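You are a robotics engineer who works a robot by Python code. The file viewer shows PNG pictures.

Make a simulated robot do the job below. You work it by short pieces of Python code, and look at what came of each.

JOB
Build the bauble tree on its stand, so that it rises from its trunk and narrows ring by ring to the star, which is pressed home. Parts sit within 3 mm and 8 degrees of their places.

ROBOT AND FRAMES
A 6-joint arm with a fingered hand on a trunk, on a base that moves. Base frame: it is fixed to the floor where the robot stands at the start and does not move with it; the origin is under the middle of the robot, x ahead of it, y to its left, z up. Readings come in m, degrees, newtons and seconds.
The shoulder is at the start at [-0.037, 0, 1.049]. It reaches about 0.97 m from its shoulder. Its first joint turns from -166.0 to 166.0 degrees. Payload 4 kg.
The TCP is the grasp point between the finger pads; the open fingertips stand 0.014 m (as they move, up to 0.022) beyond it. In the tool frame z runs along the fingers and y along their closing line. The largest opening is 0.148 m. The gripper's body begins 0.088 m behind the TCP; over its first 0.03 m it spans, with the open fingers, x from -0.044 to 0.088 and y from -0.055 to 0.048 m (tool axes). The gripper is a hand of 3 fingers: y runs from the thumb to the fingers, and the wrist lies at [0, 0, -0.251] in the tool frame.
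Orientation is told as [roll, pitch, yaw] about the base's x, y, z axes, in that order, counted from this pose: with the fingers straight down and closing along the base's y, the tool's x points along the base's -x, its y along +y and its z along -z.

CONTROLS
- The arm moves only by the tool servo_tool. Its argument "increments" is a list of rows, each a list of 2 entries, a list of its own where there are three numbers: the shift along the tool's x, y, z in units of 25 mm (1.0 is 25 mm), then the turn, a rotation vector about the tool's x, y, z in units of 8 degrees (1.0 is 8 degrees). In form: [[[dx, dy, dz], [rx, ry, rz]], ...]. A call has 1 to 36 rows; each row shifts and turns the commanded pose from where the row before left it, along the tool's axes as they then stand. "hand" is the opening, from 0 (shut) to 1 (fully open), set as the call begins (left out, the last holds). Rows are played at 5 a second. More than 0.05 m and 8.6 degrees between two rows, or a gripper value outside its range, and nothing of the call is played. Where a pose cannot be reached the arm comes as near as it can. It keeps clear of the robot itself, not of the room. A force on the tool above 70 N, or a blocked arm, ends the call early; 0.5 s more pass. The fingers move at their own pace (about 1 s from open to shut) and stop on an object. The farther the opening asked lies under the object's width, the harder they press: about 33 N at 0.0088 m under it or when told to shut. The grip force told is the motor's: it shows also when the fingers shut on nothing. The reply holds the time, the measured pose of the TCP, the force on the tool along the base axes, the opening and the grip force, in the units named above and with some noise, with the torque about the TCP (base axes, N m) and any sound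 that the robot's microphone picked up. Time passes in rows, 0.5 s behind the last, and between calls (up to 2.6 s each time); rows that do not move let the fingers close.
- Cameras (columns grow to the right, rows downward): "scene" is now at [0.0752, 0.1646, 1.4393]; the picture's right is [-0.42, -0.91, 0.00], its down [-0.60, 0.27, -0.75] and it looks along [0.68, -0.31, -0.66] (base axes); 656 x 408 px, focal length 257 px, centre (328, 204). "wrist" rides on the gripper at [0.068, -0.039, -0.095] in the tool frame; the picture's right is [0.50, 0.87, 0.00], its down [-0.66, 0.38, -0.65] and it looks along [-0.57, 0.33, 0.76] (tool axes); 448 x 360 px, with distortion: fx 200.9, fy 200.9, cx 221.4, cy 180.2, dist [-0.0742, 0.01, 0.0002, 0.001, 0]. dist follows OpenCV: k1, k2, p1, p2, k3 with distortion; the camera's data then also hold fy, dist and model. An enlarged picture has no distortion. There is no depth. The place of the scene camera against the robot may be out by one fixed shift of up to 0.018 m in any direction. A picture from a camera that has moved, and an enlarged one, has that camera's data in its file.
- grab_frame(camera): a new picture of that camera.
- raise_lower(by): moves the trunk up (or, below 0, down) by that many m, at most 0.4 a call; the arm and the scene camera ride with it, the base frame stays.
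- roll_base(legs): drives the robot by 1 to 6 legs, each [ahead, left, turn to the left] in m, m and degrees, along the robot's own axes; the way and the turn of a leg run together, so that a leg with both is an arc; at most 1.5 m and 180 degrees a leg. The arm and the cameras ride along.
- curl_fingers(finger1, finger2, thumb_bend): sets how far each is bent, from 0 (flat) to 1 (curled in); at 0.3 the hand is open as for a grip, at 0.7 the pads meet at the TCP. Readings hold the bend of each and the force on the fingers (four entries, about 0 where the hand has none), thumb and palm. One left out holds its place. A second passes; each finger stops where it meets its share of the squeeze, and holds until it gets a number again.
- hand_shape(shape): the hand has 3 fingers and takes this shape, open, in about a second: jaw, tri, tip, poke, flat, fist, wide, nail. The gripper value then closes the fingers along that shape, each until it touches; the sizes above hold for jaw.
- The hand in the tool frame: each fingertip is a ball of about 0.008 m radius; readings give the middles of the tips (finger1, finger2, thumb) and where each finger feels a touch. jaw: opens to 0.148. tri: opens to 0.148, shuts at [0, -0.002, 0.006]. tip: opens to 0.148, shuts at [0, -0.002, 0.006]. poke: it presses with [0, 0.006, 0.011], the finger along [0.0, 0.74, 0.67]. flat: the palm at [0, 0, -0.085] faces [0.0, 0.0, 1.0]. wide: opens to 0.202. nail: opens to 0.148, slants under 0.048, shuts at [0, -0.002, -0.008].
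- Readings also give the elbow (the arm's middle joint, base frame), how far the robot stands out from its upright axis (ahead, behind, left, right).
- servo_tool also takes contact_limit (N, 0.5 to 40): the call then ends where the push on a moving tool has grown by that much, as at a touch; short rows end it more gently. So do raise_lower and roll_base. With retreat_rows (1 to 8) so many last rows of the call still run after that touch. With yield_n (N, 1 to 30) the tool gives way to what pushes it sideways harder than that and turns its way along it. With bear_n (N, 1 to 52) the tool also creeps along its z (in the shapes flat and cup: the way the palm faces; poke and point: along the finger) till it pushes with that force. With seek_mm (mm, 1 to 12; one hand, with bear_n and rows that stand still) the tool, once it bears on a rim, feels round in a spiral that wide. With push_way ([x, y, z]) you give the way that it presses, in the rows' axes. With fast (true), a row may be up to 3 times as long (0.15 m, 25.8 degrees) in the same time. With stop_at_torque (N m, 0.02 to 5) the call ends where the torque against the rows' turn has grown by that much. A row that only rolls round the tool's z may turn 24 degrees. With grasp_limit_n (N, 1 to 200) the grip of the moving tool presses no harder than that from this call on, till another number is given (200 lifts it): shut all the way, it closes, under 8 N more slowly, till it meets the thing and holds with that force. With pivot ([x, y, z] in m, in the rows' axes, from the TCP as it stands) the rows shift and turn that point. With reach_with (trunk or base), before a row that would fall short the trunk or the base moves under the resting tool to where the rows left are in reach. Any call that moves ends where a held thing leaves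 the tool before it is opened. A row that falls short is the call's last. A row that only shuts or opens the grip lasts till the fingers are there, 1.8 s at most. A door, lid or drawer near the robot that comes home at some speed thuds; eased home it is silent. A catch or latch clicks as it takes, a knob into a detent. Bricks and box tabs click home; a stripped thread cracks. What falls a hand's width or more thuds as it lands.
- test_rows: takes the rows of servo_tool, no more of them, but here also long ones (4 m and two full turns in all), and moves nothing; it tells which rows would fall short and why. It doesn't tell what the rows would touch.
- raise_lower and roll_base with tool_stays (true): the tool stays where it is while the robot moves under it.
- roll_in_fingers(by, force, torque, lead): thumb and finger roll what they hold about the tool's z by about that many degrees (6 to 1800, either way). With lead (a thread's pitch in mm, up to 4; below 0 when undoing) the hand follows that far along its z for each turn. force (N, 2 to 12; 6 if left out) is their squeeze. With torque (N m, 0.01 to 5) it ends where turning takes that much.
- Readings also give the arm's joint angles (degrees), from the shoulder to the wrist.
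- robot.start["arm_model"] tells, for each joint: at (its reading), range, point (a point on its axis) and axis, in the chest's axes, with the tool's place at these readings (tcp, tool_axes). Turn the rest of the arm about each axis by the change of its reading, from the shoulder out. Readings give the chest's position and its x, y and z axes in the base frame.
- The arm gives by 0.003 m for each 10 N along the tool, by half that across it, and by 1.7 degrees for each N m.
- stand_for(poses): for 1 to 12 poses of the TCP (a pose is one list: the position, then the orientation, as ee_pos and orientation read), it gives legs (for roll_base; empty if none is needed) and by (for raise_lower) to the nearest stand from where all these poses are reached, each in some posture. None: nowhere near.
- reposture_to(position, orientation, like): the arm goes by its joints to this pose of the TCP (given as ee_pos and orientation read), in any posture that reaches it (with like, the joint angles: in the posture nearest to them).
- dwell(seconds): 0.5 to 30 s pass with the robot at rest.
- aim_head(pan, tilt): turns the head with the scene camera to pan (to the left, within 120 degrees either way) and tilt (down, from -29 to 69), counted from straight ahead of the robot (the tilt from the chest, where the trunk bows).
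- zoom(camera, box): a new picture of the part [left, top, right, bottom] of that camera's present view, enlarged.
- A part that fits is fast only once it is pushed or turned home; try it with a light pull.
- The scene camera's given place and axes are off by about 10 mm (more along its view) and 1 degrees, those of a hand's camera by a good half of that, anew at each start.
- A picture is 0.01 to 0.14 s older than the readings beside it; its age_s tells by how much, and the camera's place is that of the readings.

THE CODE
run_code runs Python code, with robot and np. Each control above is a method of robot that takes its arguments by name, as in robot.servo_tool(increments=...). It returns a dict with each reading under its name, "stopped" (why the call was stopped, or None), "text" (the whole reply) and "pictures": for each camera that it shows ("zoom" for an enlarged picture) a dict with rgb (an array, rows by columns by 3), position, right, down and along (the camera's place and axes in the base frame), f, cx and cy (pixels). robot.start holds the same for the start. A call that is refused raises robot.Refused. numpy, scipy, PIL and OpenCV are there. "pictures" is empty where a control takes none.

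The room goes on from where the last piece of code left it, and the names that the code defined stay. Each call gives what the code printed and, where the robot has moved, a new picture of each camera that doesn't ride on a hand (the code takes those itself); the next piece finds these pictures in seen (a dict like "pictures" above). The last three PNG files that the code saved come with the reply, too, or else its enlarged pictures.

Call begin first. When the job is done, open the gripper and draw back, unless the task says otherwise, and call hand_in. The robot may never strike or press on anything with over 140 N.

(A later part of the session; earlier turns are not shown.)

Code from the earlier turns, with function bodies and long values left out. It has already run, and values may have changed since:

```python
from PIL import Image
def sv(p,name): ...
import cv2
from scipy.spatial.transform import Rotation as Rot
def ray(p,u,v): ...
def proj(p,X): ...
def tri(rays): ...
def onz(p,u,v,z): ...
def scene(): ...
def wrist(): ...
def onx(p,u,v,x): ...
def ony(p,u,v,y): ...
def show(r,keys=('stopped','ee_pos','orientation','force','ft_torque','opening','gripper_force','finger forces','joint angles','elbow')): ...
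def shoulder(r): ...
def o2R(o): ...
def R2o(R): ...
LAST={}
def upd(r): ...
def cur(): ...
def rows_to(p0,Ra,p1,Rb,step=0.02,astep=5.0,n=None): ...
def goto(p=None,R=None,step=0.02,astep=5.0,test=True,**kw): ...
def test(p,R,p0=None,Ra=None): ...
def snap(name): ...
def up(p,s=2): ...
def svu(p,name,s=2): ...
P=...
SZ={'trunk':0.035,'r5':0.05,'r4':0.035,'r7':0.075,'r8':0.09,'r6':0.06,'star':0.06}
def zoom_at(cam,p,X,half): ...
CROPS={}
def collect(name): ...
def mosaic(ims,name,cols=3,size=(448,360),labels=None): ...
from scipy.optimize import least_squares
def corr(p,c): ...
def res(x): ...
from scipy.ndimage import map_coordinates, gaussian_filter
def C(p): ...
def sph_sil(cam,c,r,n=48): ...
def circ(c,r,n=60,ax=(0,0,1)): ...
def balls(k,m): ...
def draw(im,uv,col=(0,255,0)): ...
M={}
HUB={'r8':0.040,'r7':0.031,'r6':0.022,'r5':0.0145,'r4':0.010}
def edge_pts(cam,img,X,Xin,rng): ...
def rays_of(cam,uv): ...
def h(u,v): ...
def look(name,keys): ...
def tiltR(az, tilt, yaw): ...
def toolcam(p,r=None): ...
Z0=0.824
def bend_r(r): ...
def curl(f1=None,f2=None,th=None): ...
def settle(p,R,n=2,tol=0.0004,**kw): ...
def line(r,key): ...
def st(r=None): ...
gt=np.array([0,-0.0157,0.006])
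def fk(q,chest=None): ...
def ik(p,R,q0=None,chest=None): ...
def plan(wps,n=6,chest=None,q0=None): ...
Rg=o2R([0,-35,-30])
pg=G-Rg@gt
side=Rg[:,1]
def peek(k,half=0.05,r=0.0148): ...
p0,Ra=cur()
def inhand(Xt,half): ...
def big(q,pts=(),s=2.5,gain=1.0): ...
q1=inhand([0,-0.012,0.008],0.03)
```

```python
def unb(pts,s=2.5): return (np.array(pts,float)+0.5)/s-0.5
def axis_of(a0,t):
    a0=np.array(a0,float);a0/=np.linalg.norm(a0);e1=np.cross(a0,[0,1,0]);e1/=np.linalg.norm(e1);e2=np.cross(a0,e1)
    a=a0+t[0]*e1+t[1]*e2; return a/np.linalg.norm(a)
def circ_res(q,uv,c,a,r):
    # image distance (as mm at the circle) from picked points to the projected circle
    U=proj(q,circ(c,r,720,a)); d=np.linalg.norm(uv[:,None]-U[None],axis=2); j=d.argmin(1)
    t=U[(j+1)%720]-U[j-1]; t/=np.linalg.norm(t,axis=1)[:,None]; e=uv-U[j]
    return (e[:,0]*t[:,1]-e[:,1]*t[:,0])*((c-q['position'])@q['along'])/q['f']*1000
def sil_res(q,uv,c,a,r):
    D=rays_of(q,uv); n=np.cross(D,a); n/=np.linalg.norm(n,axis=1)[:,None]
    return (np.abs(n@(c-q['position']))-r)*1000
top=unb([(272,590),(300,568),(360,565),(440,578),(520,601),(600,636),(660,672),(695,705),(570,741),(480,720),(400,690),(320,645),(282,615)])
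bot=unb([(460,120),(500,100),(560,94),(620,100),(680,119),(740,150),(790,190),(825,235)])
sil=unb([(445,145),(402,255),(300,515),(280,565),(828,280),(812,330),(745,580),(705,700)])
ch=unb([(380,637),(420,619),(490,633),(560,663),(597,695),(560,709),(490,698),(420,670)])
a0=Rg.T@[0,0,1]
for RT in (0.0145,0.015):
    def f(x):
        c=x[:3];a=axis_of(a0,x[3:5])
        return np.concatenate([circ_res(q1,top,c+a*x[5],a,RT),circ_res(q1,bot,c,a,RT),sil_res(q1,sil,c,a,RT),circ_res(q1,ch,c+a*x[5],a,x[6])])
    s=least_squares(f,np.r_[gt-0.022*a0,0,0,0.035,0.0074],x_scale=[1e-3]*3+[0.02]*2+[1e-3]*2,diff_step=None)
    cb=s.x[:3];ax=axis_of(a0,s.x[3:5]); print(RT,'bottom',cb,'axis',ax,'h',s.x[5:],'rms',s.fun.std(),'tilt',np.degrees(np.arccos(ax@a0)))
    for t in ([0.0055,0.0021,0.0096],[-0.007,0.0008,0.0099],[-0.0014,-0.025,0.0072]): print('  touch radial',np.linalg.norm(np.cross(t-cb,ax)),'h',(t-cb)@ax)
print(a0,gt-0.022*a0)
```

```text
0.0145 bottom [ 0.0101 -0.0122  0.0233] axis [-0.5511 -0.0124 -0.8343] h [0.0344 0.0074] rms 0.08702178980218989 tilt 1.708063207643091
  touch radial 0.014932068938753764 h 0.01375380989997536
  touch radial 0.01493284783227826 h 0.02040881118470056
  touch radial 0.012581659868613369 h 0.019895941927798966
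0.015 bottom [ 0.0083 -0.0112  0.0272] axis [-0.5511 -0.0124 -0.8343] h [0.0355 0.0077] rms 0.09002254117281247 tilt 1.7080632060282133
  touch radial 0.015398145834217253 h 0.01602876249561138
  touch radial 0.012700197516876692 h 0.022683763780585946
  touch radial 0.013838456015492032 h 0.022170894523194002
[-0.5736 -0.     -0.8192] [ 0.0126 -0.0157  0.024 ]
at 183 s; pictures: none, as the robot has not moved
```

```python
HELD={'cb':np.array([0.0092,-0.0117,0.0252]),'ax':np.array([-0.5511,-0.0124,-0.8343])}
def level(R,ax):
    v=R@ax;v/=np.linalg.norm(v); w=np.cross(v,[0,0,1.]); s=np.linalg.norm(w)
    return Rot.from_rotvec(w/max(s,1e-9)*np.arcsin(s)).as_matrix()@R
X,e=tri([ray(C(CROPS[(v,'rodt')]),*uv) for v,uv in (('s2',(232.5,171.5)),('s3',(228,182)),('s4',(217,181.5)))]); print(X,e); P['rodt']=X
Rp=level(o2R([0,-35,-55]),HELD['ax']); print(R2o(Rp))
def tcp_for(Xb,R): return np.array(Xb)-R@HELD['cb']
w1=[0.62,-0.28,1.10]; w2=tcp_for(P['rodt']+[-0.02,0.03,0.01],Rp)
plan([(w1,Rp),(w2,Rp),(tcp_for(P['rodt']+[0,0,0.005],Rp),Rp),(tcp_for([*P['rodt'][:2],0.843],Rp),Rp)])
goto(w1,Rp,step=0.015); goto(w2,Rp,step=0.012); settle(w2,Rp); st(); print(LAST['joint angles'])
p=C(wrist()); za=C(zoom_at('wrist',p,P['rodt'],0.03)); 
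im=za['rgb'].astype(np.uint8).copy(); draw(im,proj(za,[P['rodt']-[0,0,d] for d in np.arange(0,0.06,0.005)]))
mosaic([p['rgb'],im],'a.png',cols=2)
robot.aim_head(pan=-38,tilt=25)
```

```text
[ 0.7464 -0.4797  1.0673] [0.00041719260496560104, 0.00042638368212097517, 0.0002634151285558942]
[ -0.8515 -33.444  -54.5211]
[ 0.62 -0.28  1.1 ] q [ -9.  -8. 101. -36.  65. -14.] err 0.0 min|q5| 39  elbow [ 0.203 -0.222  1.359] wrist [ 0.543 -0.165  1.309]
[ 0.733 -0.438  1.103] q [ 13.  11.  76. -23.  59. -40.] err 0.0 min|q5| 59  elbow [ 0.317 -0.244  1.32 ] wrist [ 0.656 -0.323  1.312]
[ 0.753 -0.468  1.098] q [ 16.  15.  69. -21.  60. -44.] err 0.0 min|q5| 59  elbow [ 0.341 -0.258  1.305] wrist [ 0.676 -0.353  1.307]
[ 0.753 -0.468  0.869] q [ 15.  26.  92. -38.  31. -20.] err 0.0 min|q5| 31  elbow [ 0.393 -0.27   1.264] wrist [ 0.676 -0.353  1.078]
p [0.733, -0.4376, 1.1034] o [-0.6, -33.5, -54.7] F [-0.6, 0.3, -1.5] T [-0.02, -0.03, 0.02] ff [4.3, 6.6, 0.1] gf 9.9 tips [[0.0082, 0.0061, 0.0065], [-0.0071, 0.0052, 0.0052], [-0.0006, -0.0314, 0.0065]] ['touch: [[0.006, 0.0027, 0.0098], [-0.0071, 0.0006, 0.0086], [-0.0007, -0.0256, 0.0067]]'] 
[13.4, 10.7, 0.0, 75.7, -23.1, 59.1, -39.6]
at 192 s; pictures: scene, a.png
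```

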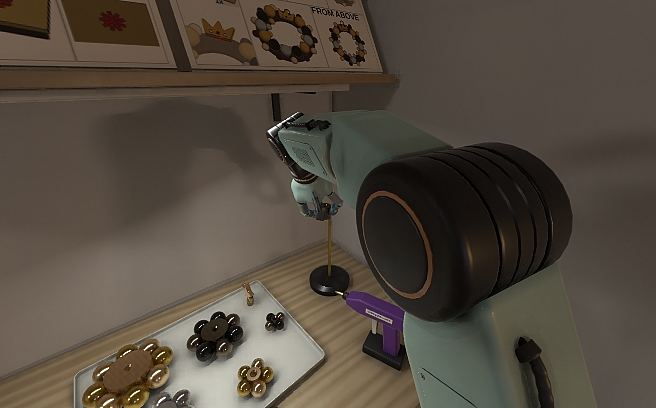

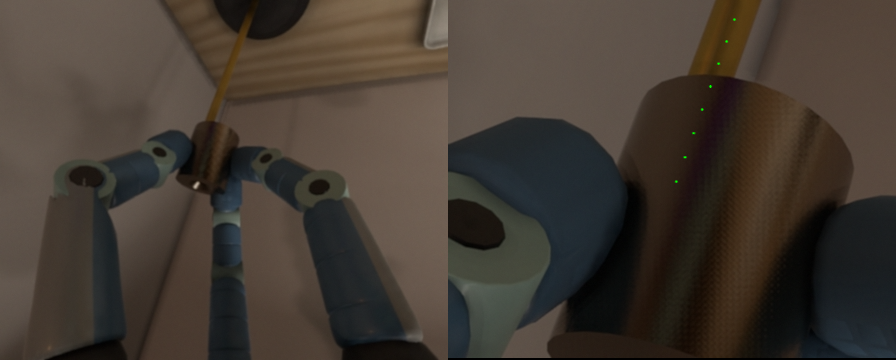

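```python
def rod_offset(z,z1,z2,rng=10):
    # lateral offset (m) of the seen rod against the model, by its two edges
    img=gaussian_filter(z['rgb'].astype(float),(1,1,0)); zs=np.linspace(z1,z2,25)
    X=np.array([[*P['rodt'][:2],t] for t in zs]); v=X[0]-z['position']; n=np.cross([0,0,1],v); n/=np.linalg.norm(n)
    ts=np.arange(-0.009,0.00901,0.0001); out=[]
    for x in X:
        U=proj(z,x+np.outer(ts,n))
        if U.min()<1 or U[:,0].max()>img.shape[1]-2 or U[:,1].max()>img.shape[0]-2: continue
        c=np.stack([map_coordinates(img[...,k],[U[:,1],U[:,0]],order=1) for k in range(3)],1)
        y=(c[:,0]+c[:,1]-2*c[:,2])/(c.sum(1)+10); g=np.gradient(gaussian_filter(y,1.5))
        best=max(((g[i]-g[i+w],i,w) for w in range(60,80) for i in range(len(ts)-w)))
        out.append((x[2],ts[best[1]]+best[2]*0.00005,best[2]*0.0001))
    return n,np.array(out)
def both(Xb,half=0.04,name='a.png',extra=()):
    upd(robot.dwell(seconds=0.5))
    p=C(wrist()); z=C(zoom_at('wrist',p,Xb,half)); im=z['rgb'].astype(np.uint8).copy()
    pp,RR=cur(); cb=pp+RR@HELD['cb']; ax=RR@HELD['ax']
    draw(im,proj(z,[P['rodt']-[0,0,d] for d in np.arange(0,0.06,0.005)]))
    if 'r' in HELD: draw(im,proj(z,circ(cb,HELD['r'],40,ax)),(255,0,0)); draw(im,proj(z,circ(cb+ax*HELD['h'],HELD['r'],40,ax)),(255,0,0))
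    s=scene(); zs=zoom_at('scene',s,np.array(Xb)+SOFF,half*1.3)
    mosaic([im,zs['rgb']],name,cols=2,size=(656,408))
    return z,zs
SOFF=np.array([0.01,0.012,0.008])
HELD.update(r=0.01475,h=0.035)
w3=tcp_for(P['rodt']+[0,0,0.005],Rp)
goto(w3+[0,0,0.004],Rp,step=0.006); settle(w3,Rp); st()
z,zs=both(P['rodt']); n,o=rod_offset(z,1.03,1.055); print(n,np.median(o,0))
pp,RR=cur(); print(pp+RR@HELD['cb']-P['rodt'],RR@HELD['ax'])
```

```text
p [0.7525, -0.4672, 1.0986] o [-0.8, -33.0, -54.2] F [0.7, 0.3, -0.3] T [0.01, 0.01, -0.03] ff [4.3, 6.6, 0.0] gf 10.1 tips [[0.0082, 0.0061, 0.0065], [-0.0071, 0.0052, 0.0052], [-0.0006, -0.0314, 0.0065]] ['touch: [[0.0063, 0.0019, 0.0099], [-0.0072, 0.0009, 0.0086], [-0.0013, -0.0248, 0.0062]]'] 
[ 0.6579  0.7531 -0.    ] [1.0425 0.001  0.0073]
[-0.0002  0.0007  0.0054] [ 0.0039 -0.0067  0.9999]
at 197 s; pictures: scene, a.png
```

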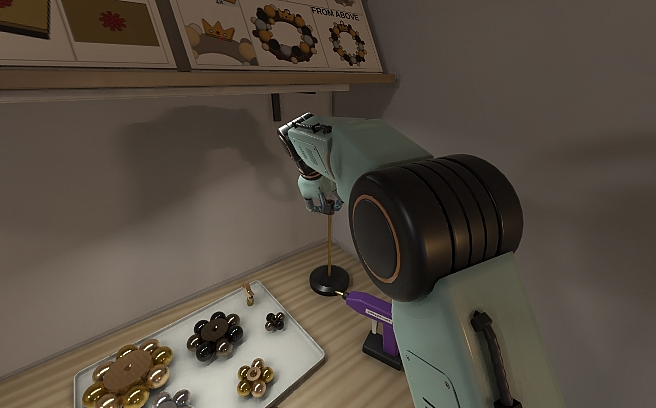

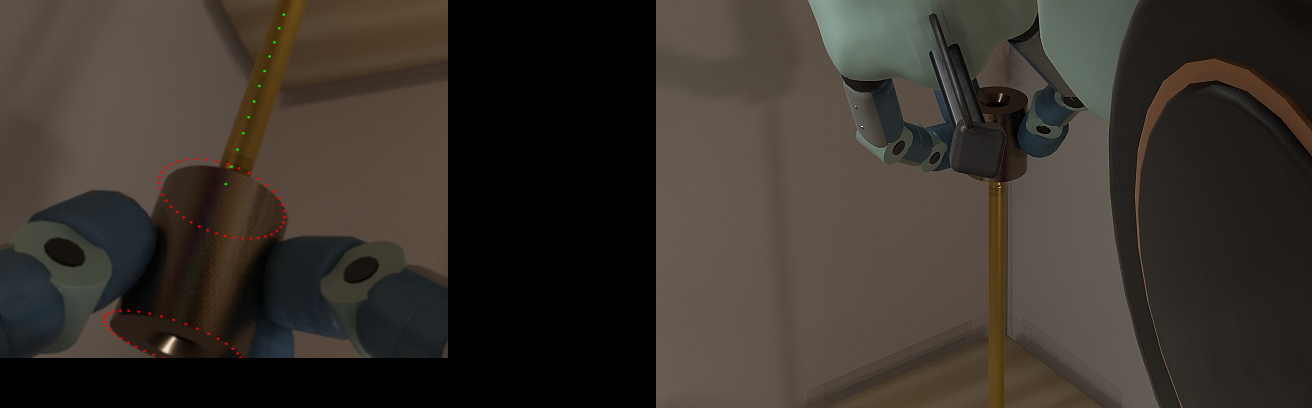

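```python
P['rodt']=P['rodt']+0.0008*n
def down(dz,step=0.002,lim=2.5):
    p0,Ra=cur(); rows=rows_to(p0,Ra,p0+[0,0,-dz],Ra,step)
    r=upd(robot.servo_tool(increments=rows,contact_limit=lim)); s=r['stopped']; 
    if s: print('STOP',s[:60])
    snd=[l for l in r['text'].split('\n') if any(w in l.lower() for w in ('sound','click','thud','heard'))]
    if snd: print(snd)
    r=upd(robot.dwell(seconds=0.7)); pp,RR=cur(); cb=pp+RR@HELD['cb']
    print('bottom rel tip',((cb-P['rodt'])*1000).round(1),'z %.4f'%cb[2],'F',r['force'],'T',r['ft_torque'],'ff',r['finger forces'][:3])
    return s
for i in range(3):
    if down(0.008,0.001): break
z,zs=both(P['rodt'])
```

```text
bottom rel tip [ 1.   0.4 -1.4] z 1.0659 F [0.2, -0.7, 0.3] T [0.03, -0.02, -0.04] ff [4.3, 6.6, 0.0]
bottom rel tip [ -0.1   0.2 -10.4] z 1.0569 F [0.3, 0.2, 0.0] T [0.0, -0.03, 0.0] ff [4.3, 6.7, 0.0]
bottom rel tip [ -0.5   0.8 -18.2] z 1.0491 F [-0.2, 0.1, -1.0] T [-0.01, 0.03, 0.01] ff [4.3, 6.7, 0.0]
at 205 s; pictures: scene, a.png
```

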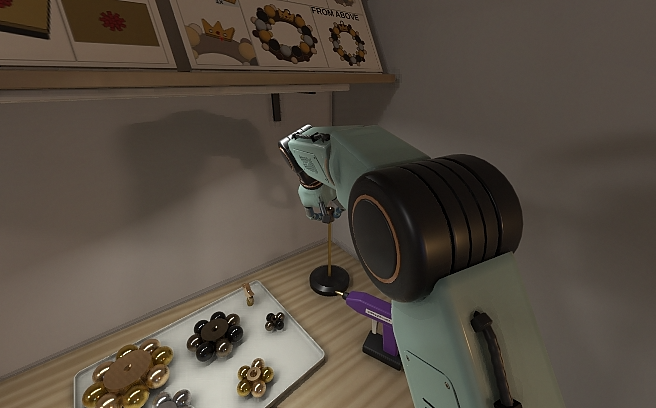

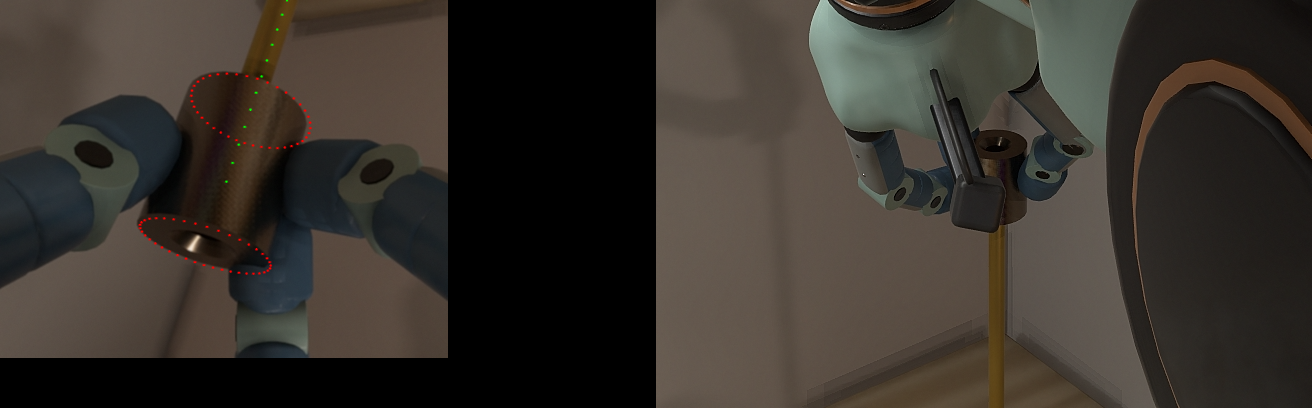

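```python
def slide(zb,R,step=0.003,lim=2.5,off=(0,0)):
    p0,Ra=cur(); p1=tcp_for([P['rodt'][0]+off[0],P['rodt'][1]+off[1],zb],R)
    p1[:2]=p0[:2]+0.7*(p1[:2]-p0[:2]); Rb=Ra@Rot.from_rotvec(0.5*Rot.from_matrix(Ra.T@R).as_rotvec()).as_matrix()
    r=upd(robot.servo_tool(increments=rows_to(p0,Ra,p1,Rb,step),contact_limit=lim)); s=r['stopped']
    if s: print('STOP',s[:70])
    snd=[l for l in r['text'].split('\n') if any(w in l.lower() for w in ('sound','click','thud','heard','reach'))]
    if snd: print(snd)
    r=upd(robot.dwell(seconds=0.6)); pp,RR=cur(); cb=pp+RR@HELD['cb']
    print('rel',((cb-P['rodt'])*1000).round(1),'z %.4f'%cb[2],'ax',(RR@HELD['ax'])[:2].round(3),'F',r['force'],'T',r['ft_torque'],'ff',r['finger forces'][:3])
    return s
for zb in (1.03,1.01,0.985,0.96):
    if slide(zb,Rp): break
p=C(wrist()); s=scene(); zs=zoom_at('scene',s,np.array([0.75,-0.47,0.97]),0.16)
mosaic([p['rgb'],zs['rgb']],'a.png',cols=2,size=(656,408))
```

```text
rel [ -0.6   0.4 -36.4] z 1.0309 ax [0.001 0.002] F [0.2, -0.2, 0.9] T [-0.01, 0.01, -0.02] ff [4.3, 6.7, 0.0]
rel [  0.2  -0.1 -58.5] z 1.0088 ax [0.001 0.002] F [0.1, 0.6, 0.0] T [0.02, -0.03, 0.02] ff [4.3, 6.6, 0.1]
rel [ -1.3   0.5 -82.1] z 0.9852 ax [0.002 0.001] F [-0.5, -0.2, 0.0] T [0.0, -0.02, 0.03] ff [4.4, 6.6, 0.1]
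STOP stopped in row 9: the force on the tool changed by as much as was aske
rel [  -0.1   -1.4 -104.6] z 0.9627 ax [0.004 0.   ] F [-0.9, 0.7, 0.4] T [0.02, 0.0, -0.03] ff [4.6, 6.7, 0.0]
at 216 s; pictures: scene, a.png
```

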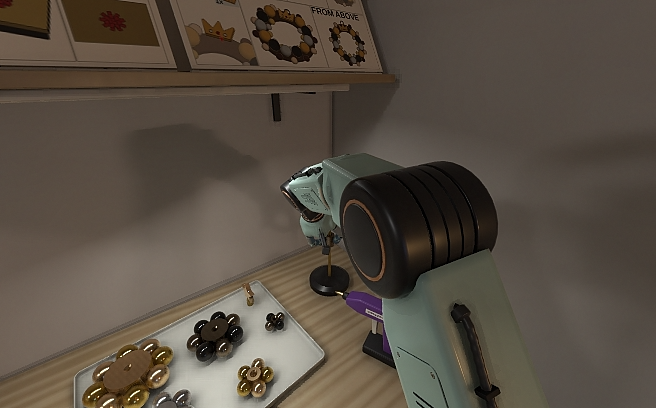

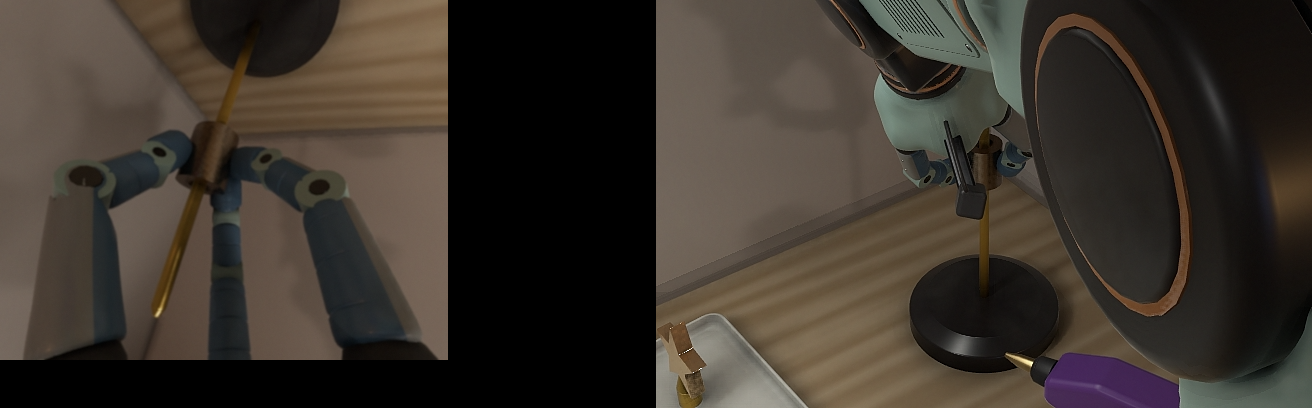

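```python
for zb in (0.95,0.93,0.91,0.89,0.87,0.855):
    if slide(zb,Rp,off=(-0.0003,0.0004),lim=3): break
p=C(wrist()); s=scene(); zs=zoom_at('scene',s,np.array([0.75,-0.47,0.90]),0.14)
mosaic([p['rgb'],zs['rgb']],'a.png',cols=2,size=(656,408))
```

```text
rel [  -0.1   -0.7 -115.6] z 0.9517 ax [0.004 0.   ] F [-1.4, -0.7, -0.1] T [0.0, 0.0, -0.01] ff [3.9, 6.3, 0.0]
STOP stopped in row 8: the force on the tool changed by as much as was aske
rel [  -0.1    0.  -134.4] z 0.9329 ax [ 0.003 -0.001] F [0.2, -1.3, -0.6] T [0.04, 0.02, 0.04] ff [4.3, 6.5, 0.1]
at 221 s; pictures: scene, a.png
```

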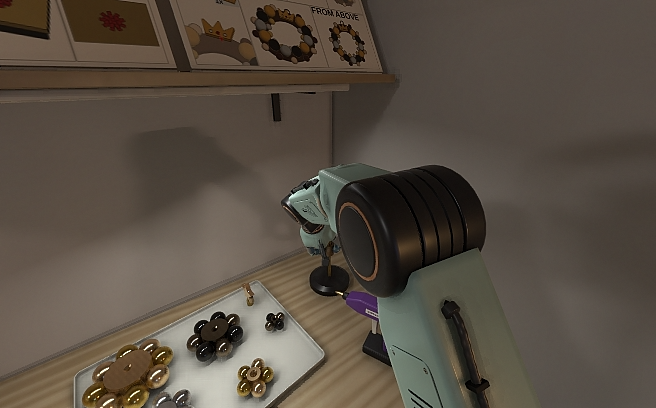

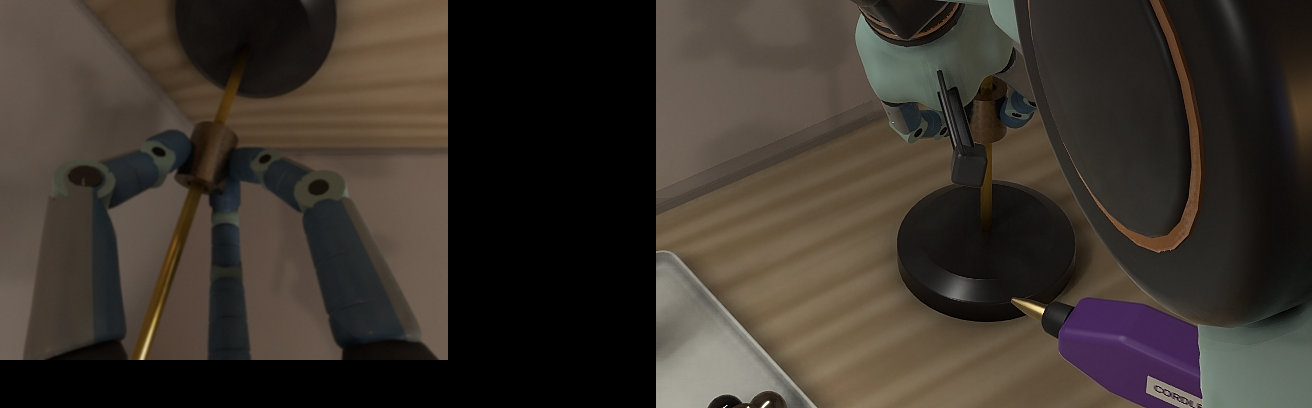

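```python
for zb in (0.915,0.895,0.875,0.857):
    if slide(zb,Rp,off=(-0.0007,-0.0005),lim=5,step=0.002): break
p=C(wrist()); s=scene(); zs=zoom_at('scene',s,np.array([0.75,-0.47,0.90]),0.14)
mosaic([p['rgb'],zs['rgb']],'a.png',cols=2,size=(656,408))
```

```text
rel [  -0.3    0.9 -152.3] z 0.9150 ax [-0.002  0.006] F [-0.5, 0.3, -0.3] T [0.01, -0.01, 0.03] ff [4.2, 6.5, 0.1]
rel [   0.8    0.9 -172.7] z 0.8946 ax [-0.003 -0.003] F [-0.3, 0.0, -0.4] T [0.0, 0.05, -0.02] ff [4.3, 6.6, 0.0]
rel [  -0.7   -2.8 -193.2] z 0.8741 ax [-0.002 -0.004] F [-0.6, 2.4, 0.5] T [0.06, 0.0, 0.01] ff [5.6, 6.6, 0.0]
rel [  -1.2    0.4 -212.8] z 0.8545 ax [-0.003 -0.003] F [0.0, -0.2, -0.2] T [0.03, 0.02, 0.0] ff [4.0, 6.8, 0.0]
at 232 s; pictures: scene, a.png
```

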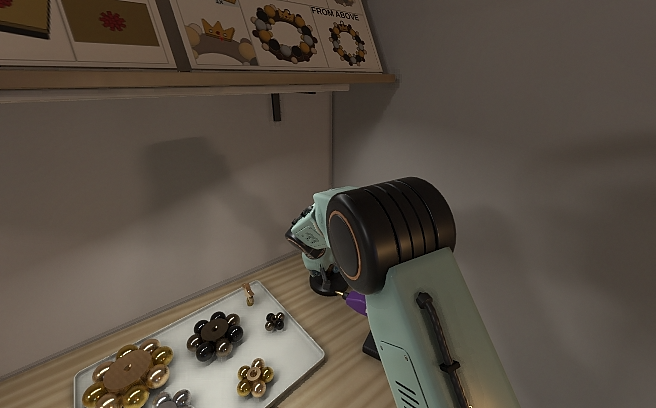

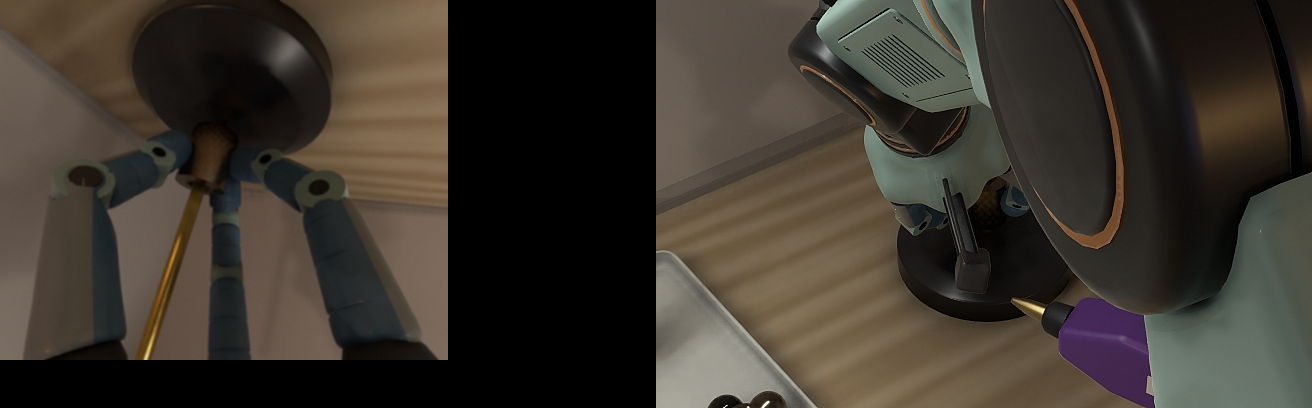

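```python
slide(0.838,Rp,off=(-0.0005,0),lim=4,step=0.001); st()
```

```text
STOP stopped in row 17: the force on the tool changed by as much as was ask
rel [  -1.9   -0.7 -223.5] z 0.8437 ax [0.004 0.006] F [1.7, -0.4, 1.0] T [0.0, -0.01, -0.02] ff [4.5, 6.6, 0.1]
p [0.7514, -0.4677, 0.8696] o [-1.3, -33.6, -54.4] F [1.7, -0.4, 1.0] T [0.0, -0.01, -0.02] ff [4.5, 6.6, 0.1] gf 10.4 tips [[0.007, 0.0059, 0.0061], [-0.0087, 0.0039, 0.0056], [-0.0006, -0.0314, 0.0065]] ['touch: [[0.0055, 0.0011, 0.0111], [-0.0084, 0.001, 0.008], [-0.0014, -0.0249, 0.0069]]']
at 237 s; pictures: scene
```

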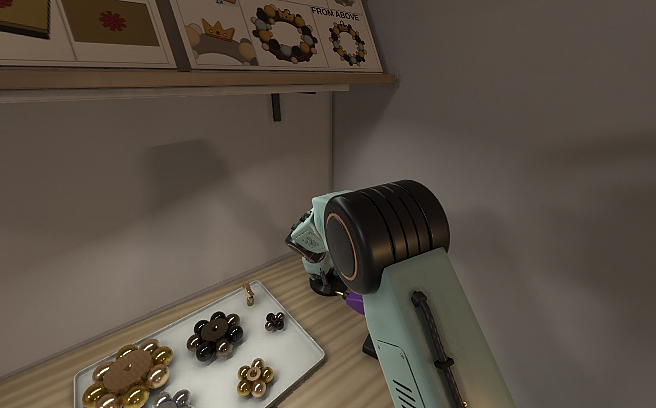

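```python
curl(f1=0.68,f2=0.66,th=bend_r(0.055)); st()
p0,Ra=cur(); side=Ra[:,1].copy(); side[2]=0; back=-Ra[:,2].copy(); back[2]=0; back/=np.linalg.norm(back)
goto(p0+0.008*side+[0,0,0.006],step=0.003,contact_limit=4)
goto(p0+0.008*side+0.05*back+[0,0,0.05],step=0.005,contact_limit=4); st()
goto(p0+0.008*side+0.10*back+[0,0,0.13],step=0.015)
upd(robot.dwell(seconds=0.5)); p=C(wrist()); z=C(zoom_at('wrist',p,[*P['rodt'][:2],0.86],0.07)); im=z['rgb'].astype(np.uint8).copy()
draw(im,proj(z,circ([*P['rodt'][:2],0.8437],0.0148)),(255,0,0));draw(im,proj(z,circ([*P['rodt'][:2],0.8787],0.0148)))
mosaic([p['rgb'],im],'a.png',cols=2)
```

```text
p [0.7513, -0.4677, 0.8694] o [-1.3, -33.6, -54.4] F [0.4, 0.0, 0.6] T [-0.02, 0.01, -0.01] ff [0.2, 0.0, 0.1] gf 0.2 tips [[0.0098, 0.0077, 0.0063], [-0.013, 0.008, 0.0065], [0.0001, -0.0557, 0.0066]] [] 
p [0.7304, -0.4201, 0.9176] o [-1.3, -33.6, -54.4] F [0.7, 0.9, 0.1] T [0.01, -0.01, -0.02] ff [0.0, 0.0, 0.0] gf 0.1 tips [[0.0106, 0.0062, 0.0058], [-0.0131, 0.0062, 0.0064], [0.0001, -0.0557, 0.0066]] []
at 245 s; pictures: scene, a.png
```

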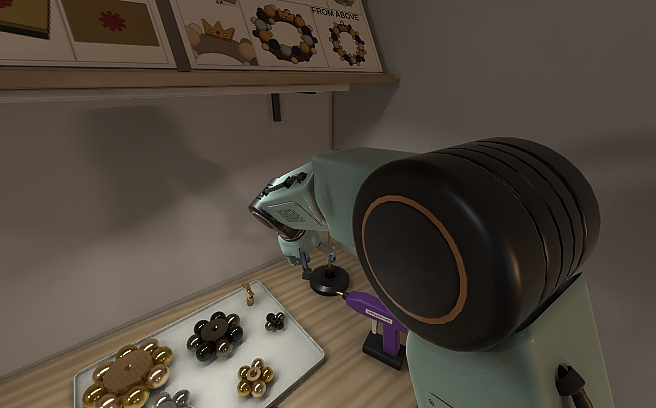

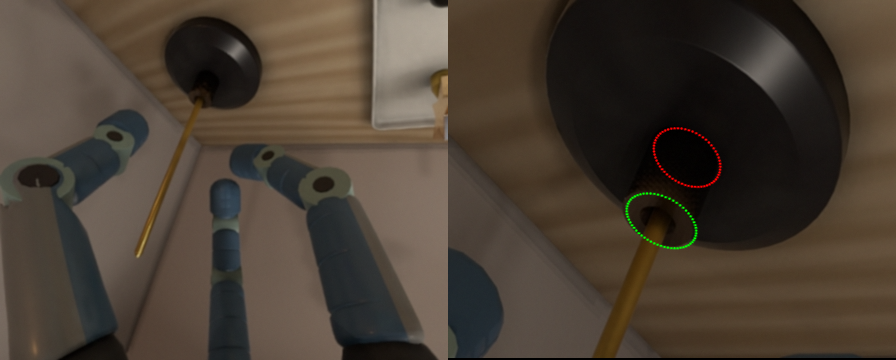

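```python
def leanR(psi,th): return tiltR(psi-180,th,psi-270)
def u(az): return np.array([np.cos(np.radians(az)),np.sin(np.radians(az)),0])
psi=np.degrees(M['r8'][3])%45+22.5+180; print(psi)
Rg=leanR(psi,10); gt=np.array([0,0.0413,0.006]); G=np.array([*P['r8'][:2],Z0+0.0255]); pg=G-Rg@gt
Rp=leanR(160,10)
w0=pg+0.008*u(psi)+[0,0,0.10]
plan([([0.68,-0.2,1.0],Rg),(w0,Rg),(pg,Rg),(w0,Rg),([0.60,-0.30,1.10],Rp),(P['rodt']+[0,0,0.031]-Rp@gt,Rp),([*P['rodt'][:2],0.905]-Rp@gt,Rp)])
goto([0.68,-0.2,1.0],Rg); curl(bend_r(0.098),bend_r(0.098),bend_r(0.037))
goto(w0,Rg,grasp_limit_n=22); settle(w0,Rg); st()
def ringpts(k,cam,c=None):
    return np.concatenate([sph_sil(cam,b,M[k][0],36) for b in balls(k,M[k])]+[circ(P[k],HUB[k],40)])
def peekring(k,half=None):
    p=C(wrist()); z=C(zoom_at('wrist',p,P[k]-[0,0,0.015],half or SZ[k])); im=z['rgb'].astype(np.uint8).copy()
    draw(im,proj(z,ringpts(k,z))); mosaic([p['rgb'],im],'a.png',cols=2)
goto(w0-[0,0,0.05],Rg); settle(w0-[0,0,0.05],Rg); st(); peekring('r8')
robot.aim_head(pan=5,tilt=48)
```

```text
206.17549684805823
[ 0.68 -0.2   1.  ] q [  0.   8.  90.   5.  61. -28.] err 0.0 min|q5| 50  elbow [ 0.303 -0.219  1.328] wrist [ 0.641 -0.219  1.247]
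[0.72  0.02  0.948] q [-24.  24.  75.  -5.  61.  -1.] err 0.0 min|q5| 59  elbow [ 0.374 -0.142  1.274] wrist [0.681 0.001 1.195]
[0.728 0.024 0.848] q [-24.  31.  80.  -5.  49.  -0.] err 0.0 min|q5| 49  elbow [ 0.404 -0.13   1.243] wrist [0.689 0.005 1.095]
[0.72  0.02  0.948] q [-24.  24.  75.  -5.  61.  -1.] err 0.0 min|q5| 50  elbow [ 0.374 -0.142  1.274] wrist [0.681 0.001 1.195]
[ 0.6 -0.3  1.1] q [11. -6. 92.  1. 72.  9.] err 0.0 min|q5| 60  elbow [ 0.218 -0.219  1.356] wrist [ 0.559 -0.285  1.347]
[ 0.708 -0.465  1.097] q [28. 21. 55.  7. 84. -7.] err 0.0 min|q5| 73  elbow [ 0.359 -0.299  1.285] wrist [ 0.667 -0.45   1.344]
[ 0.708 -0.465  0.904] q [26. 25. 82.  7. 54. -8.] err 0.0 min|q5| 54  elbow [ 0.376 -0.302  1.271] wrist [ 0.667 -0.45   1.151]
p [0.721, 0.0202, 0.9475] o [10.2, 0.2, -64.3] F [-0.1, 0.1, 0.4] T [-0.02, 0.04, 0.0] ff [0.0, 0.0, 0.1] gf 0.0 tips [[0.0859, 0.0502, -0.0049], [-0.0858, 0.049, -0.0029], [0.0011, -0.032, 0.0029]] [] 
p [0.7219, 0.0217, 0.8986] o [10.3, -0.3, -63.8] F [-0.8, -0.1, -0.3] T [0.0, -0.02, 0.02] ff [0.0, 0.0, 0.0] gf 0.2 tips [[0.0859, 0.0502, -0.0049], [-0.0858, 0.049, -0.0029], [0.0011, -0.032, 0.0029]] []
at 259 s; pictures: scene, a.png
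```

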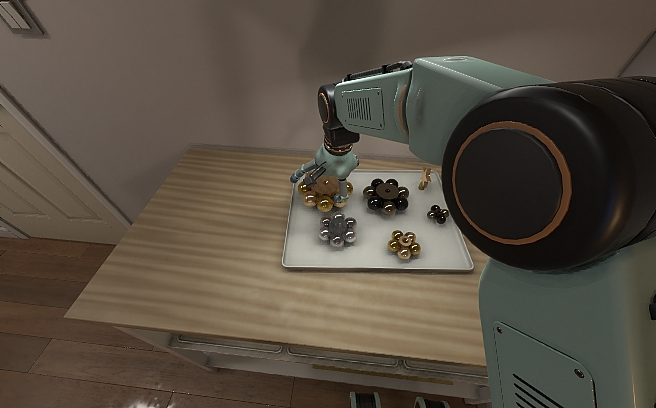

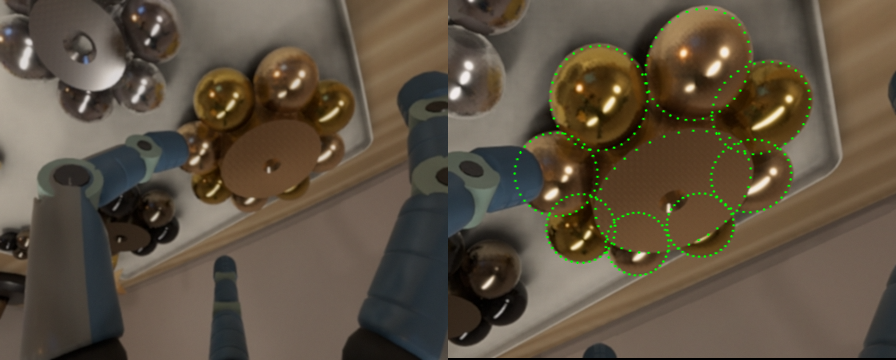

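```python
curl(th=bend_r(0.038)); upd(robot.dwell(seconds=0.5)); st(); print(LAST['bend'])
w1=pg+0.008*u(psi)
goto(w1+[0,0,0.02],Rg,step=0.004,contact_limit=3); settle(w1+[0,0,0.02],Rg); st()
goto(w1,Rg,step=0.002,contact_limit=3); upd(robot.dwell(seconds=0.5)); st(); print(w1)
def tipsw():
    pp,RR=cur(); return pp+np.array(LAST['fingertips'])@RR.T
def rel(k):
    for t in tipsw():
        d=t-P[k]; B=balls(k,M[k]); ds=np.sort(np.linalg.norm(B-t,axis=1))[:2]-M[k][0]
        print('  az %.1f r %.4f h %.4f gaps'%(np.degrees(np.arctan2(d[1],d[0]))%360,np.hypot(*d[:2]),t[2]-Z0),ds.round(4))
rel('r8'); peekring('r8')
```

```text
p [0.7218, 0.0216, 0.8985] o [10.3, -0.3, -63.8] F [-0.3, 1.0, -0.1] T [0.0, 0.01, -0.03] ff [0.0, 0.0, 0.0] gf 0.1 tips [[0.0859, 0.0502, -0.0049], [-0.0858, 0.049, -0.0029], [0.0005, -0.0333, 0.0034]] [] 
[0.15, 0.15, 0.53]
p [0.7209, 0.0206, 0.8691] o [9.9, 0.2, -64.0] F [-0.6, 0.0, -0.3] T [-0.02, 0.0, -0.01] ff [0.0, 0.1, 0.0] gf 0.1 tips [[0.0859, 0.0502, -0.0049], [-0.0858, 0.049, -0.0029], [0.0005, -0.0333, 0.0034]] [] 
STOP stopped in row 9: the force on the tool changed by as much as was asked; the commanded pose now lies on the row's line, as far along as the tool got []
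p [0.7221, 0.0214, 0.8584] o [9.8, 0.1, -63.9] F [2.0, 0.0, 1.6] T [-0.01, 0.12, 0.04] ff [0.1, 0.0, 0.1] gf 1.6 tips [[0.0859, 0.0502, -0.0049], [-0.0858, 0.049, -0.0029], [0.0009, -0.0325, 0.0027]] ['touch: [-, -, [0.002, -0.0532, -0.0068]]'] 
[0.7204 0.0203 0.8482]
  az 115.5 r 0.0860 h 0.0479 gaps [0.0258 0.0268]
  az 296.2 r 0.0857 h 0.0454 gaps [0.0247 0.0247]
  az 205.3 r 0.0793 h 0.0262 gaps [0.0126 0.014 ]
at 268 s; pictures: scene, a.png
```

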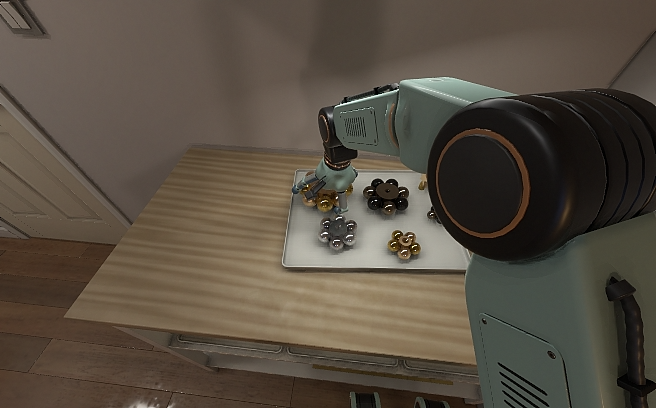

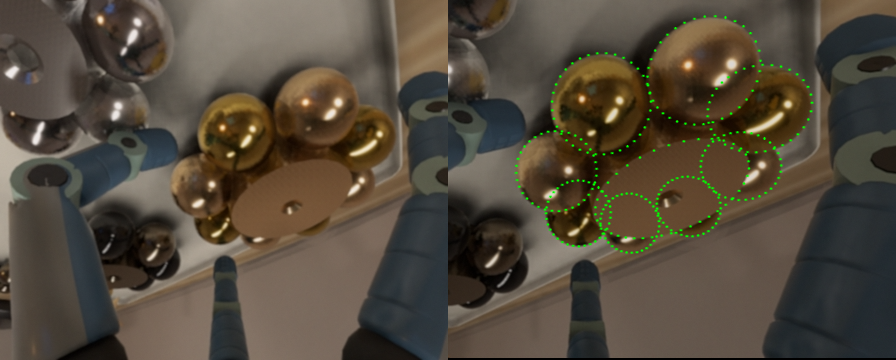

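```python
pp,RR=cur(); tw=pp+RR@np.array([0.002,-0.0532,-0.0068]); print('touch',tw)
p=C(wrist()); 
im=big(p,[(ringpts('r8',p),(0,255,0)),(ringpts('r6',p),(255,0,0)),(ringpts('r7',p),(0,0,255)),(sph_sil(p,tw,0.002),(255,255,0)),(sph_sil(p,tipsw()[2],0.008),(255,0,255))],s=2)
Image.fromarray(im).save('a.png'); print(p['position'])
s=scene(); sv(zoom_at('scene',s,np.array([0.69,0.03,0.87]),0.11),'b.png')
goto(pp+[0,0,0.012],step=0.004); st()
```

```text
touch [ 0.6731 -0.0004  0.856 ]
[0.6443 0.0524 0.9393]
p [0.721, 0.0227, 0.8703] o [10.3, -0.2, -64.0] F [0.7, 0.4, 0.6] T [0.04, 0.05, -0.02] ff [0.0, 0.1, 0.1] gf 0.2 tips [[0.0859, 0.0502, -0.0049], [-0.0858, 0.049, -0.0029], [0.0002, -0.0292, -0.0021]] []
at 269 s; pictures: scene, a.png, b.png
```

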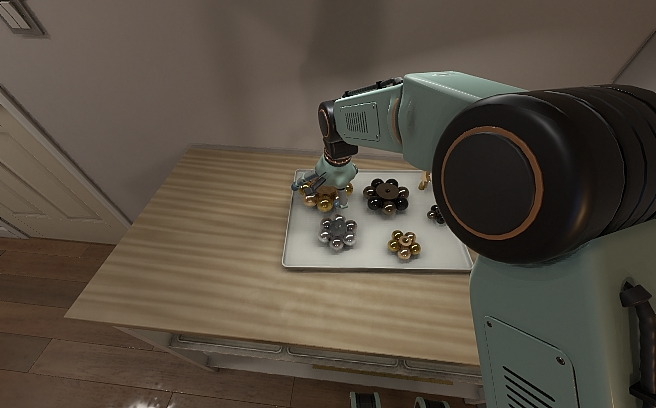

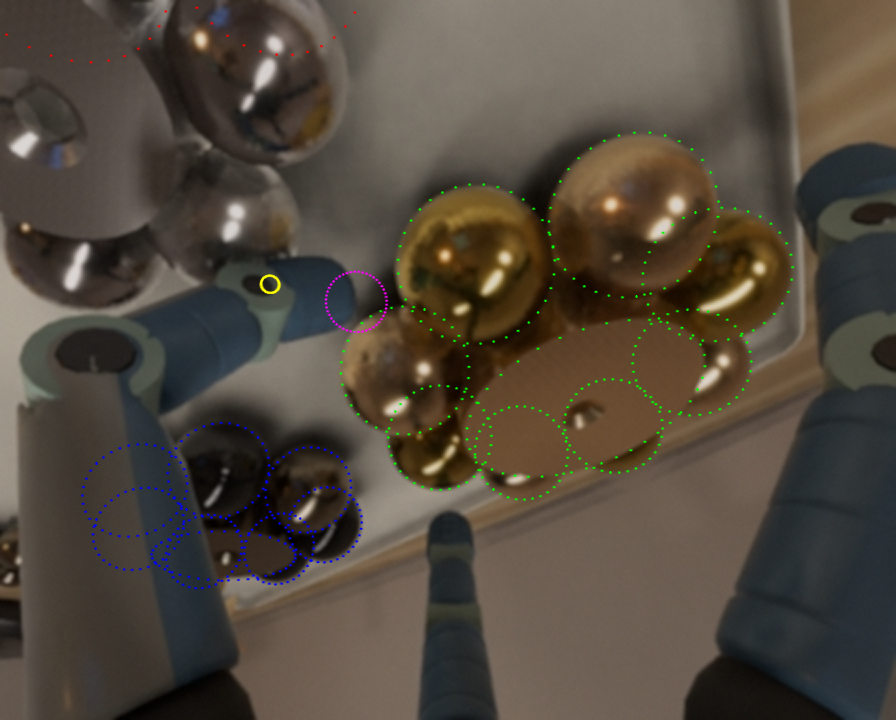

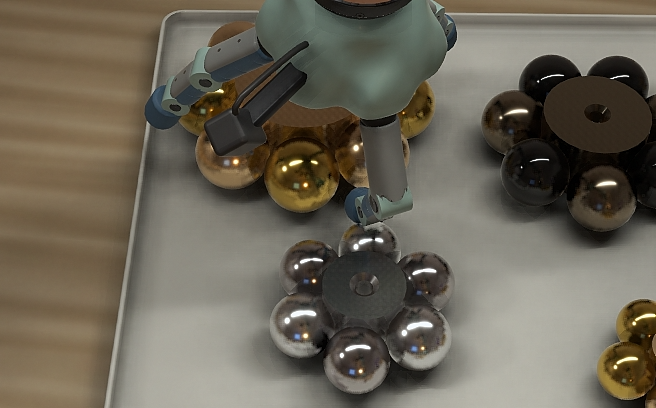

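```python
print('r6 now',onz(p,35/2,117/2,0.859))
p0,Ra=cur(); goto(p0+[0,0,0.11],step=0.01); curl(0.3,0.3,0.3); st()
goto([0.64,-0.06,1.02],[0,0,-30]); upd(robot.dwell(seconds=0.7))
p=C(snap('w1'))
pts=[(ringpts(k,p),(0,255,0)) for k in M]+[(sph_sil(p,P['star'],0.01),(255,0,0))]
Image.fromarray(big(p,pts,s=2.5)).save('a.png')
```

```text
r6 now [ 0.6254 -0.0015  0.859 ]
p [0.7202, 0.022, 0.9791] o [10.3, -0.1, -63.8] F [-0.3, 0.0, -0.3] T [-0.01, 0.0, -0.01] ff [0.1, 0.0, 0.1] gf 0.1 tips [[0.0706, 0.0405, 0.006], [-0.0709, 0.0414, 0.0059], [0.0003, -0.0687, 0.0082]] []
at 276 s; pictures: scene, a.png
```

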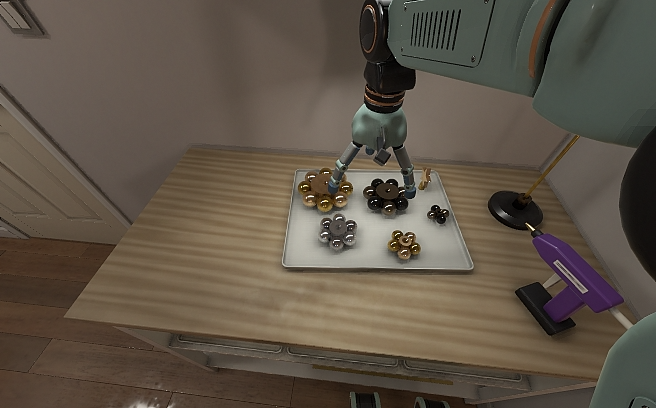

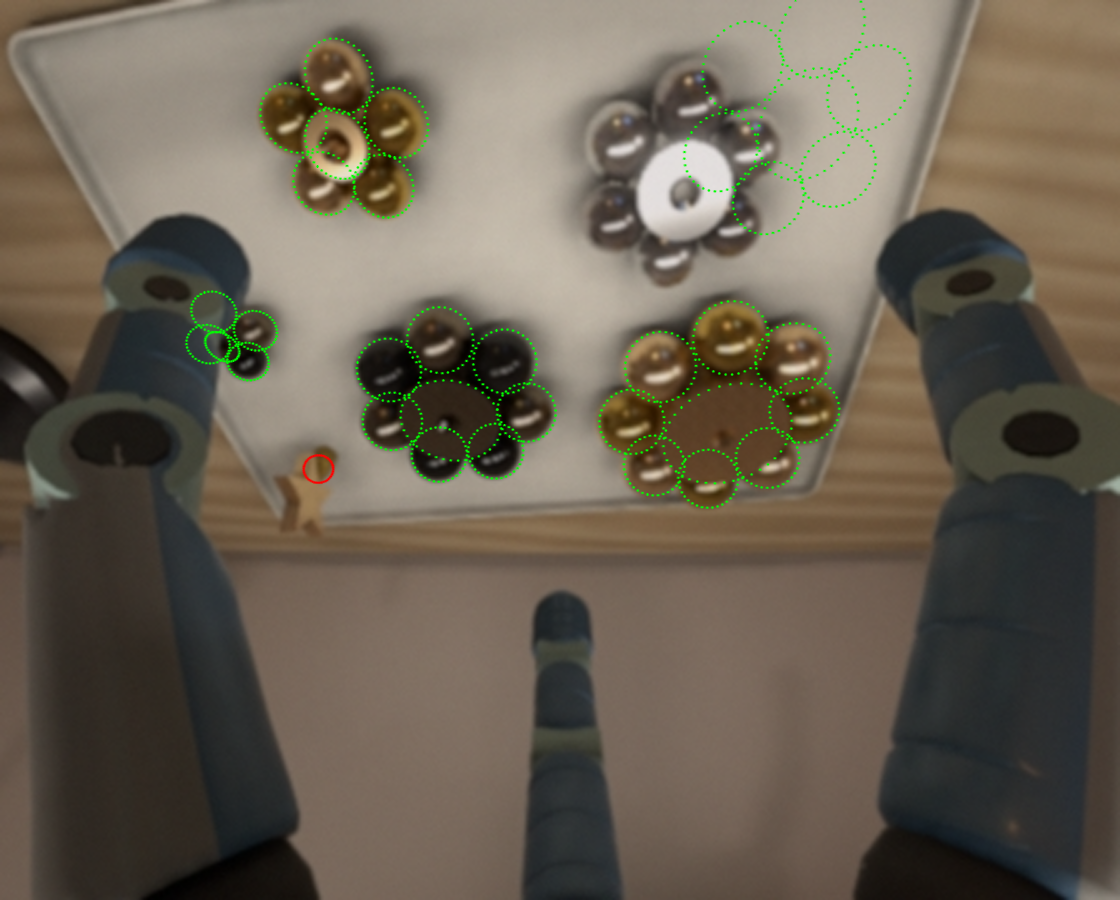

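```python
P['r6']=onz(p,*unb([(684,193)])[0],P['r6'][2]); print(P['r6']); st()
psi=np.degrees(M['r8'][3])%45+22.5+135
Rg=leanR(psi,10); pg=G-Rg@gt; w1=pg+0.008*u(psi)
plan([(w1+[0,0,0.1],Rg),(w1,Rg)])
curl(bend_r(0.098),bend_r(0.098),bend_r(0.038)); 
goto(w1+[0,0,0.1],Rg); st(); curl(th=bend_r(0.038)); st()
goto(w1+[0,0,0.05],Rg); settle(w1+[0,0,0.05],Rg); st(); peekring('r8')
```

```text
[ 0.625  -0.0032  0.8592]
p [0.6418, -0.061, 1.0204] o [-0.2, 0.1, -30.3] F [-0.2, -0.4, -0.3] T [0.03, 0.0, 0.02] ff [0.1, 0.1, 0.1] gf 0.0 tips [[0.0706, 0.0405, 0.006], [-0.0709, 0.0414, 0.0059], [0.0004, -0.0814, 0.0063]] [] 
[0.718 0.058 0.948] q [-31.  29.  67. -15.  68.  54.] err 0.0 min|q5| 67  elbow [ 0.385 -0.108  1.253] wrist [0.677 0.072 1.195]
[0.718 0.058 0.848] q [-30.  34.  75. -16.  55.  57.] err 0.0 min|q5| 55  elbow [ 0.405 -0.098  1.229] wrist [0.677 0.072 1.095]
p [0.7178, 0.0588, 0.9492] o [9.9, -0.4, -108.8] F [-0.6, 0.2, -0.2] T [0.01, -0.02, 0.01] ff [0.0, 0.0, 0.1] gf 0.1 tips [[0.0857, 0.0498, -0.0039], [-0.0858, 0.0508, -0.0031], [0.0002, -0.0338, 0.0035]] [] 
p [0.7177, 0.0585, 0.9492] o [9.8, -0.3, -108.7] F [0.4, 0.6, -0.8] T [0.02, 0.0, 0.0] ff [0.0, 0.0, 0.1] gf 0.1 tips [[0.0857, 0.0498, -0.0039], [-0.0858, 0.0508, -0.0031], [0.0001, -0.035, 0.0034]] [] 
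p [0.7183, 0.0578, 0.8996] o [9.7, 0.2, -109.2] F [-0.7, -0.3, -0.5] T [-0.02, 0.01, -0.02] ff [0.0, 0.0, 0.1] gf 0.1 tips [[0.0857, 0.0498, -0.0039], [-0.0858, 0.0508, -0.0031], [0.0001, -0.035, 0.0034]] []
at 285 s; pictures: scene, a.png
```

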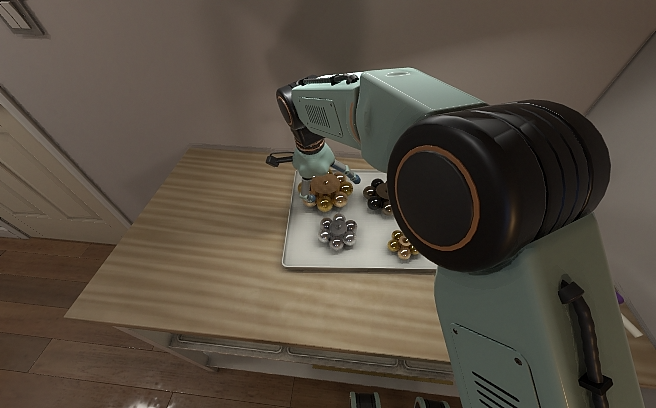

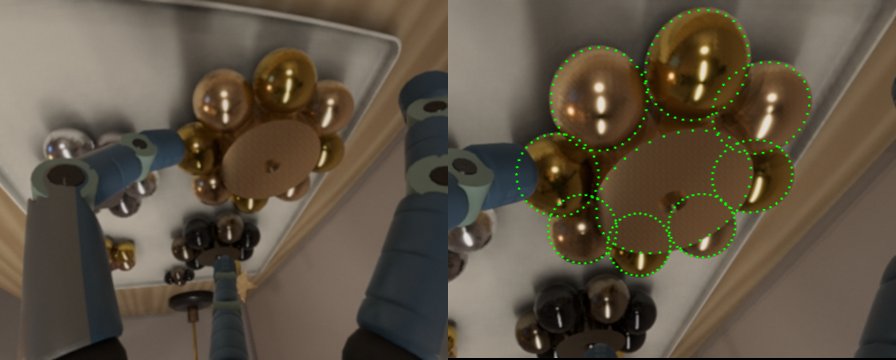

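```python
goto(w1+[0,0,0.02],Rg,step=0.004,contact_limit=3); settle(w1+[0,0,0.02],Rg); st()
goto(w1,Rg,step=0.002,contact_limit=3); upd(robot.dwell(seconds=0.5)); st(); print(w1)
rel('r8'); peekring('r8')
```

```text
p [0.7181, 0.0577, 0.8694] o [10.0, 0.1, -108.7] F [0.2, 0.3, 0.2] T [-0.01, 0.0, 0.03] ff [0.0, 0.1, 0.1] gf 0.1 tips [[0.0857, 0.0498, -0.0039], [-0.0858, 0.0508, -0.0031], [0.0001, -0.035, 0.0034]] [] 
p [0.7183, 0.0578, 0.8485] o [10.0, 0.1, -108.7] F [0.1, -0.8, 0.0] T [-0.03, 0.0, -0.01] ff [0.0, 0.0, 0.0] gf 0.0 tips [[0.0857, 0.0498, -0.0039], [-0.0858, 0.0508, -0.0031], [0.0001, -0.035, 0.0034]] [] 
[0.7179 0.0583 0.8482]
  az 71.9 r 0.0854 h 0.0371 gaps [0.0203 0.0214]
  az 251.5 r 0.0861 h 0.0362 gaps [0.0208 0.0213]
  az 161.4 r 0.0831 h 0.0151 gaps [0.0165 0.0168]
at 293 s; pictures: scene, a.png
```

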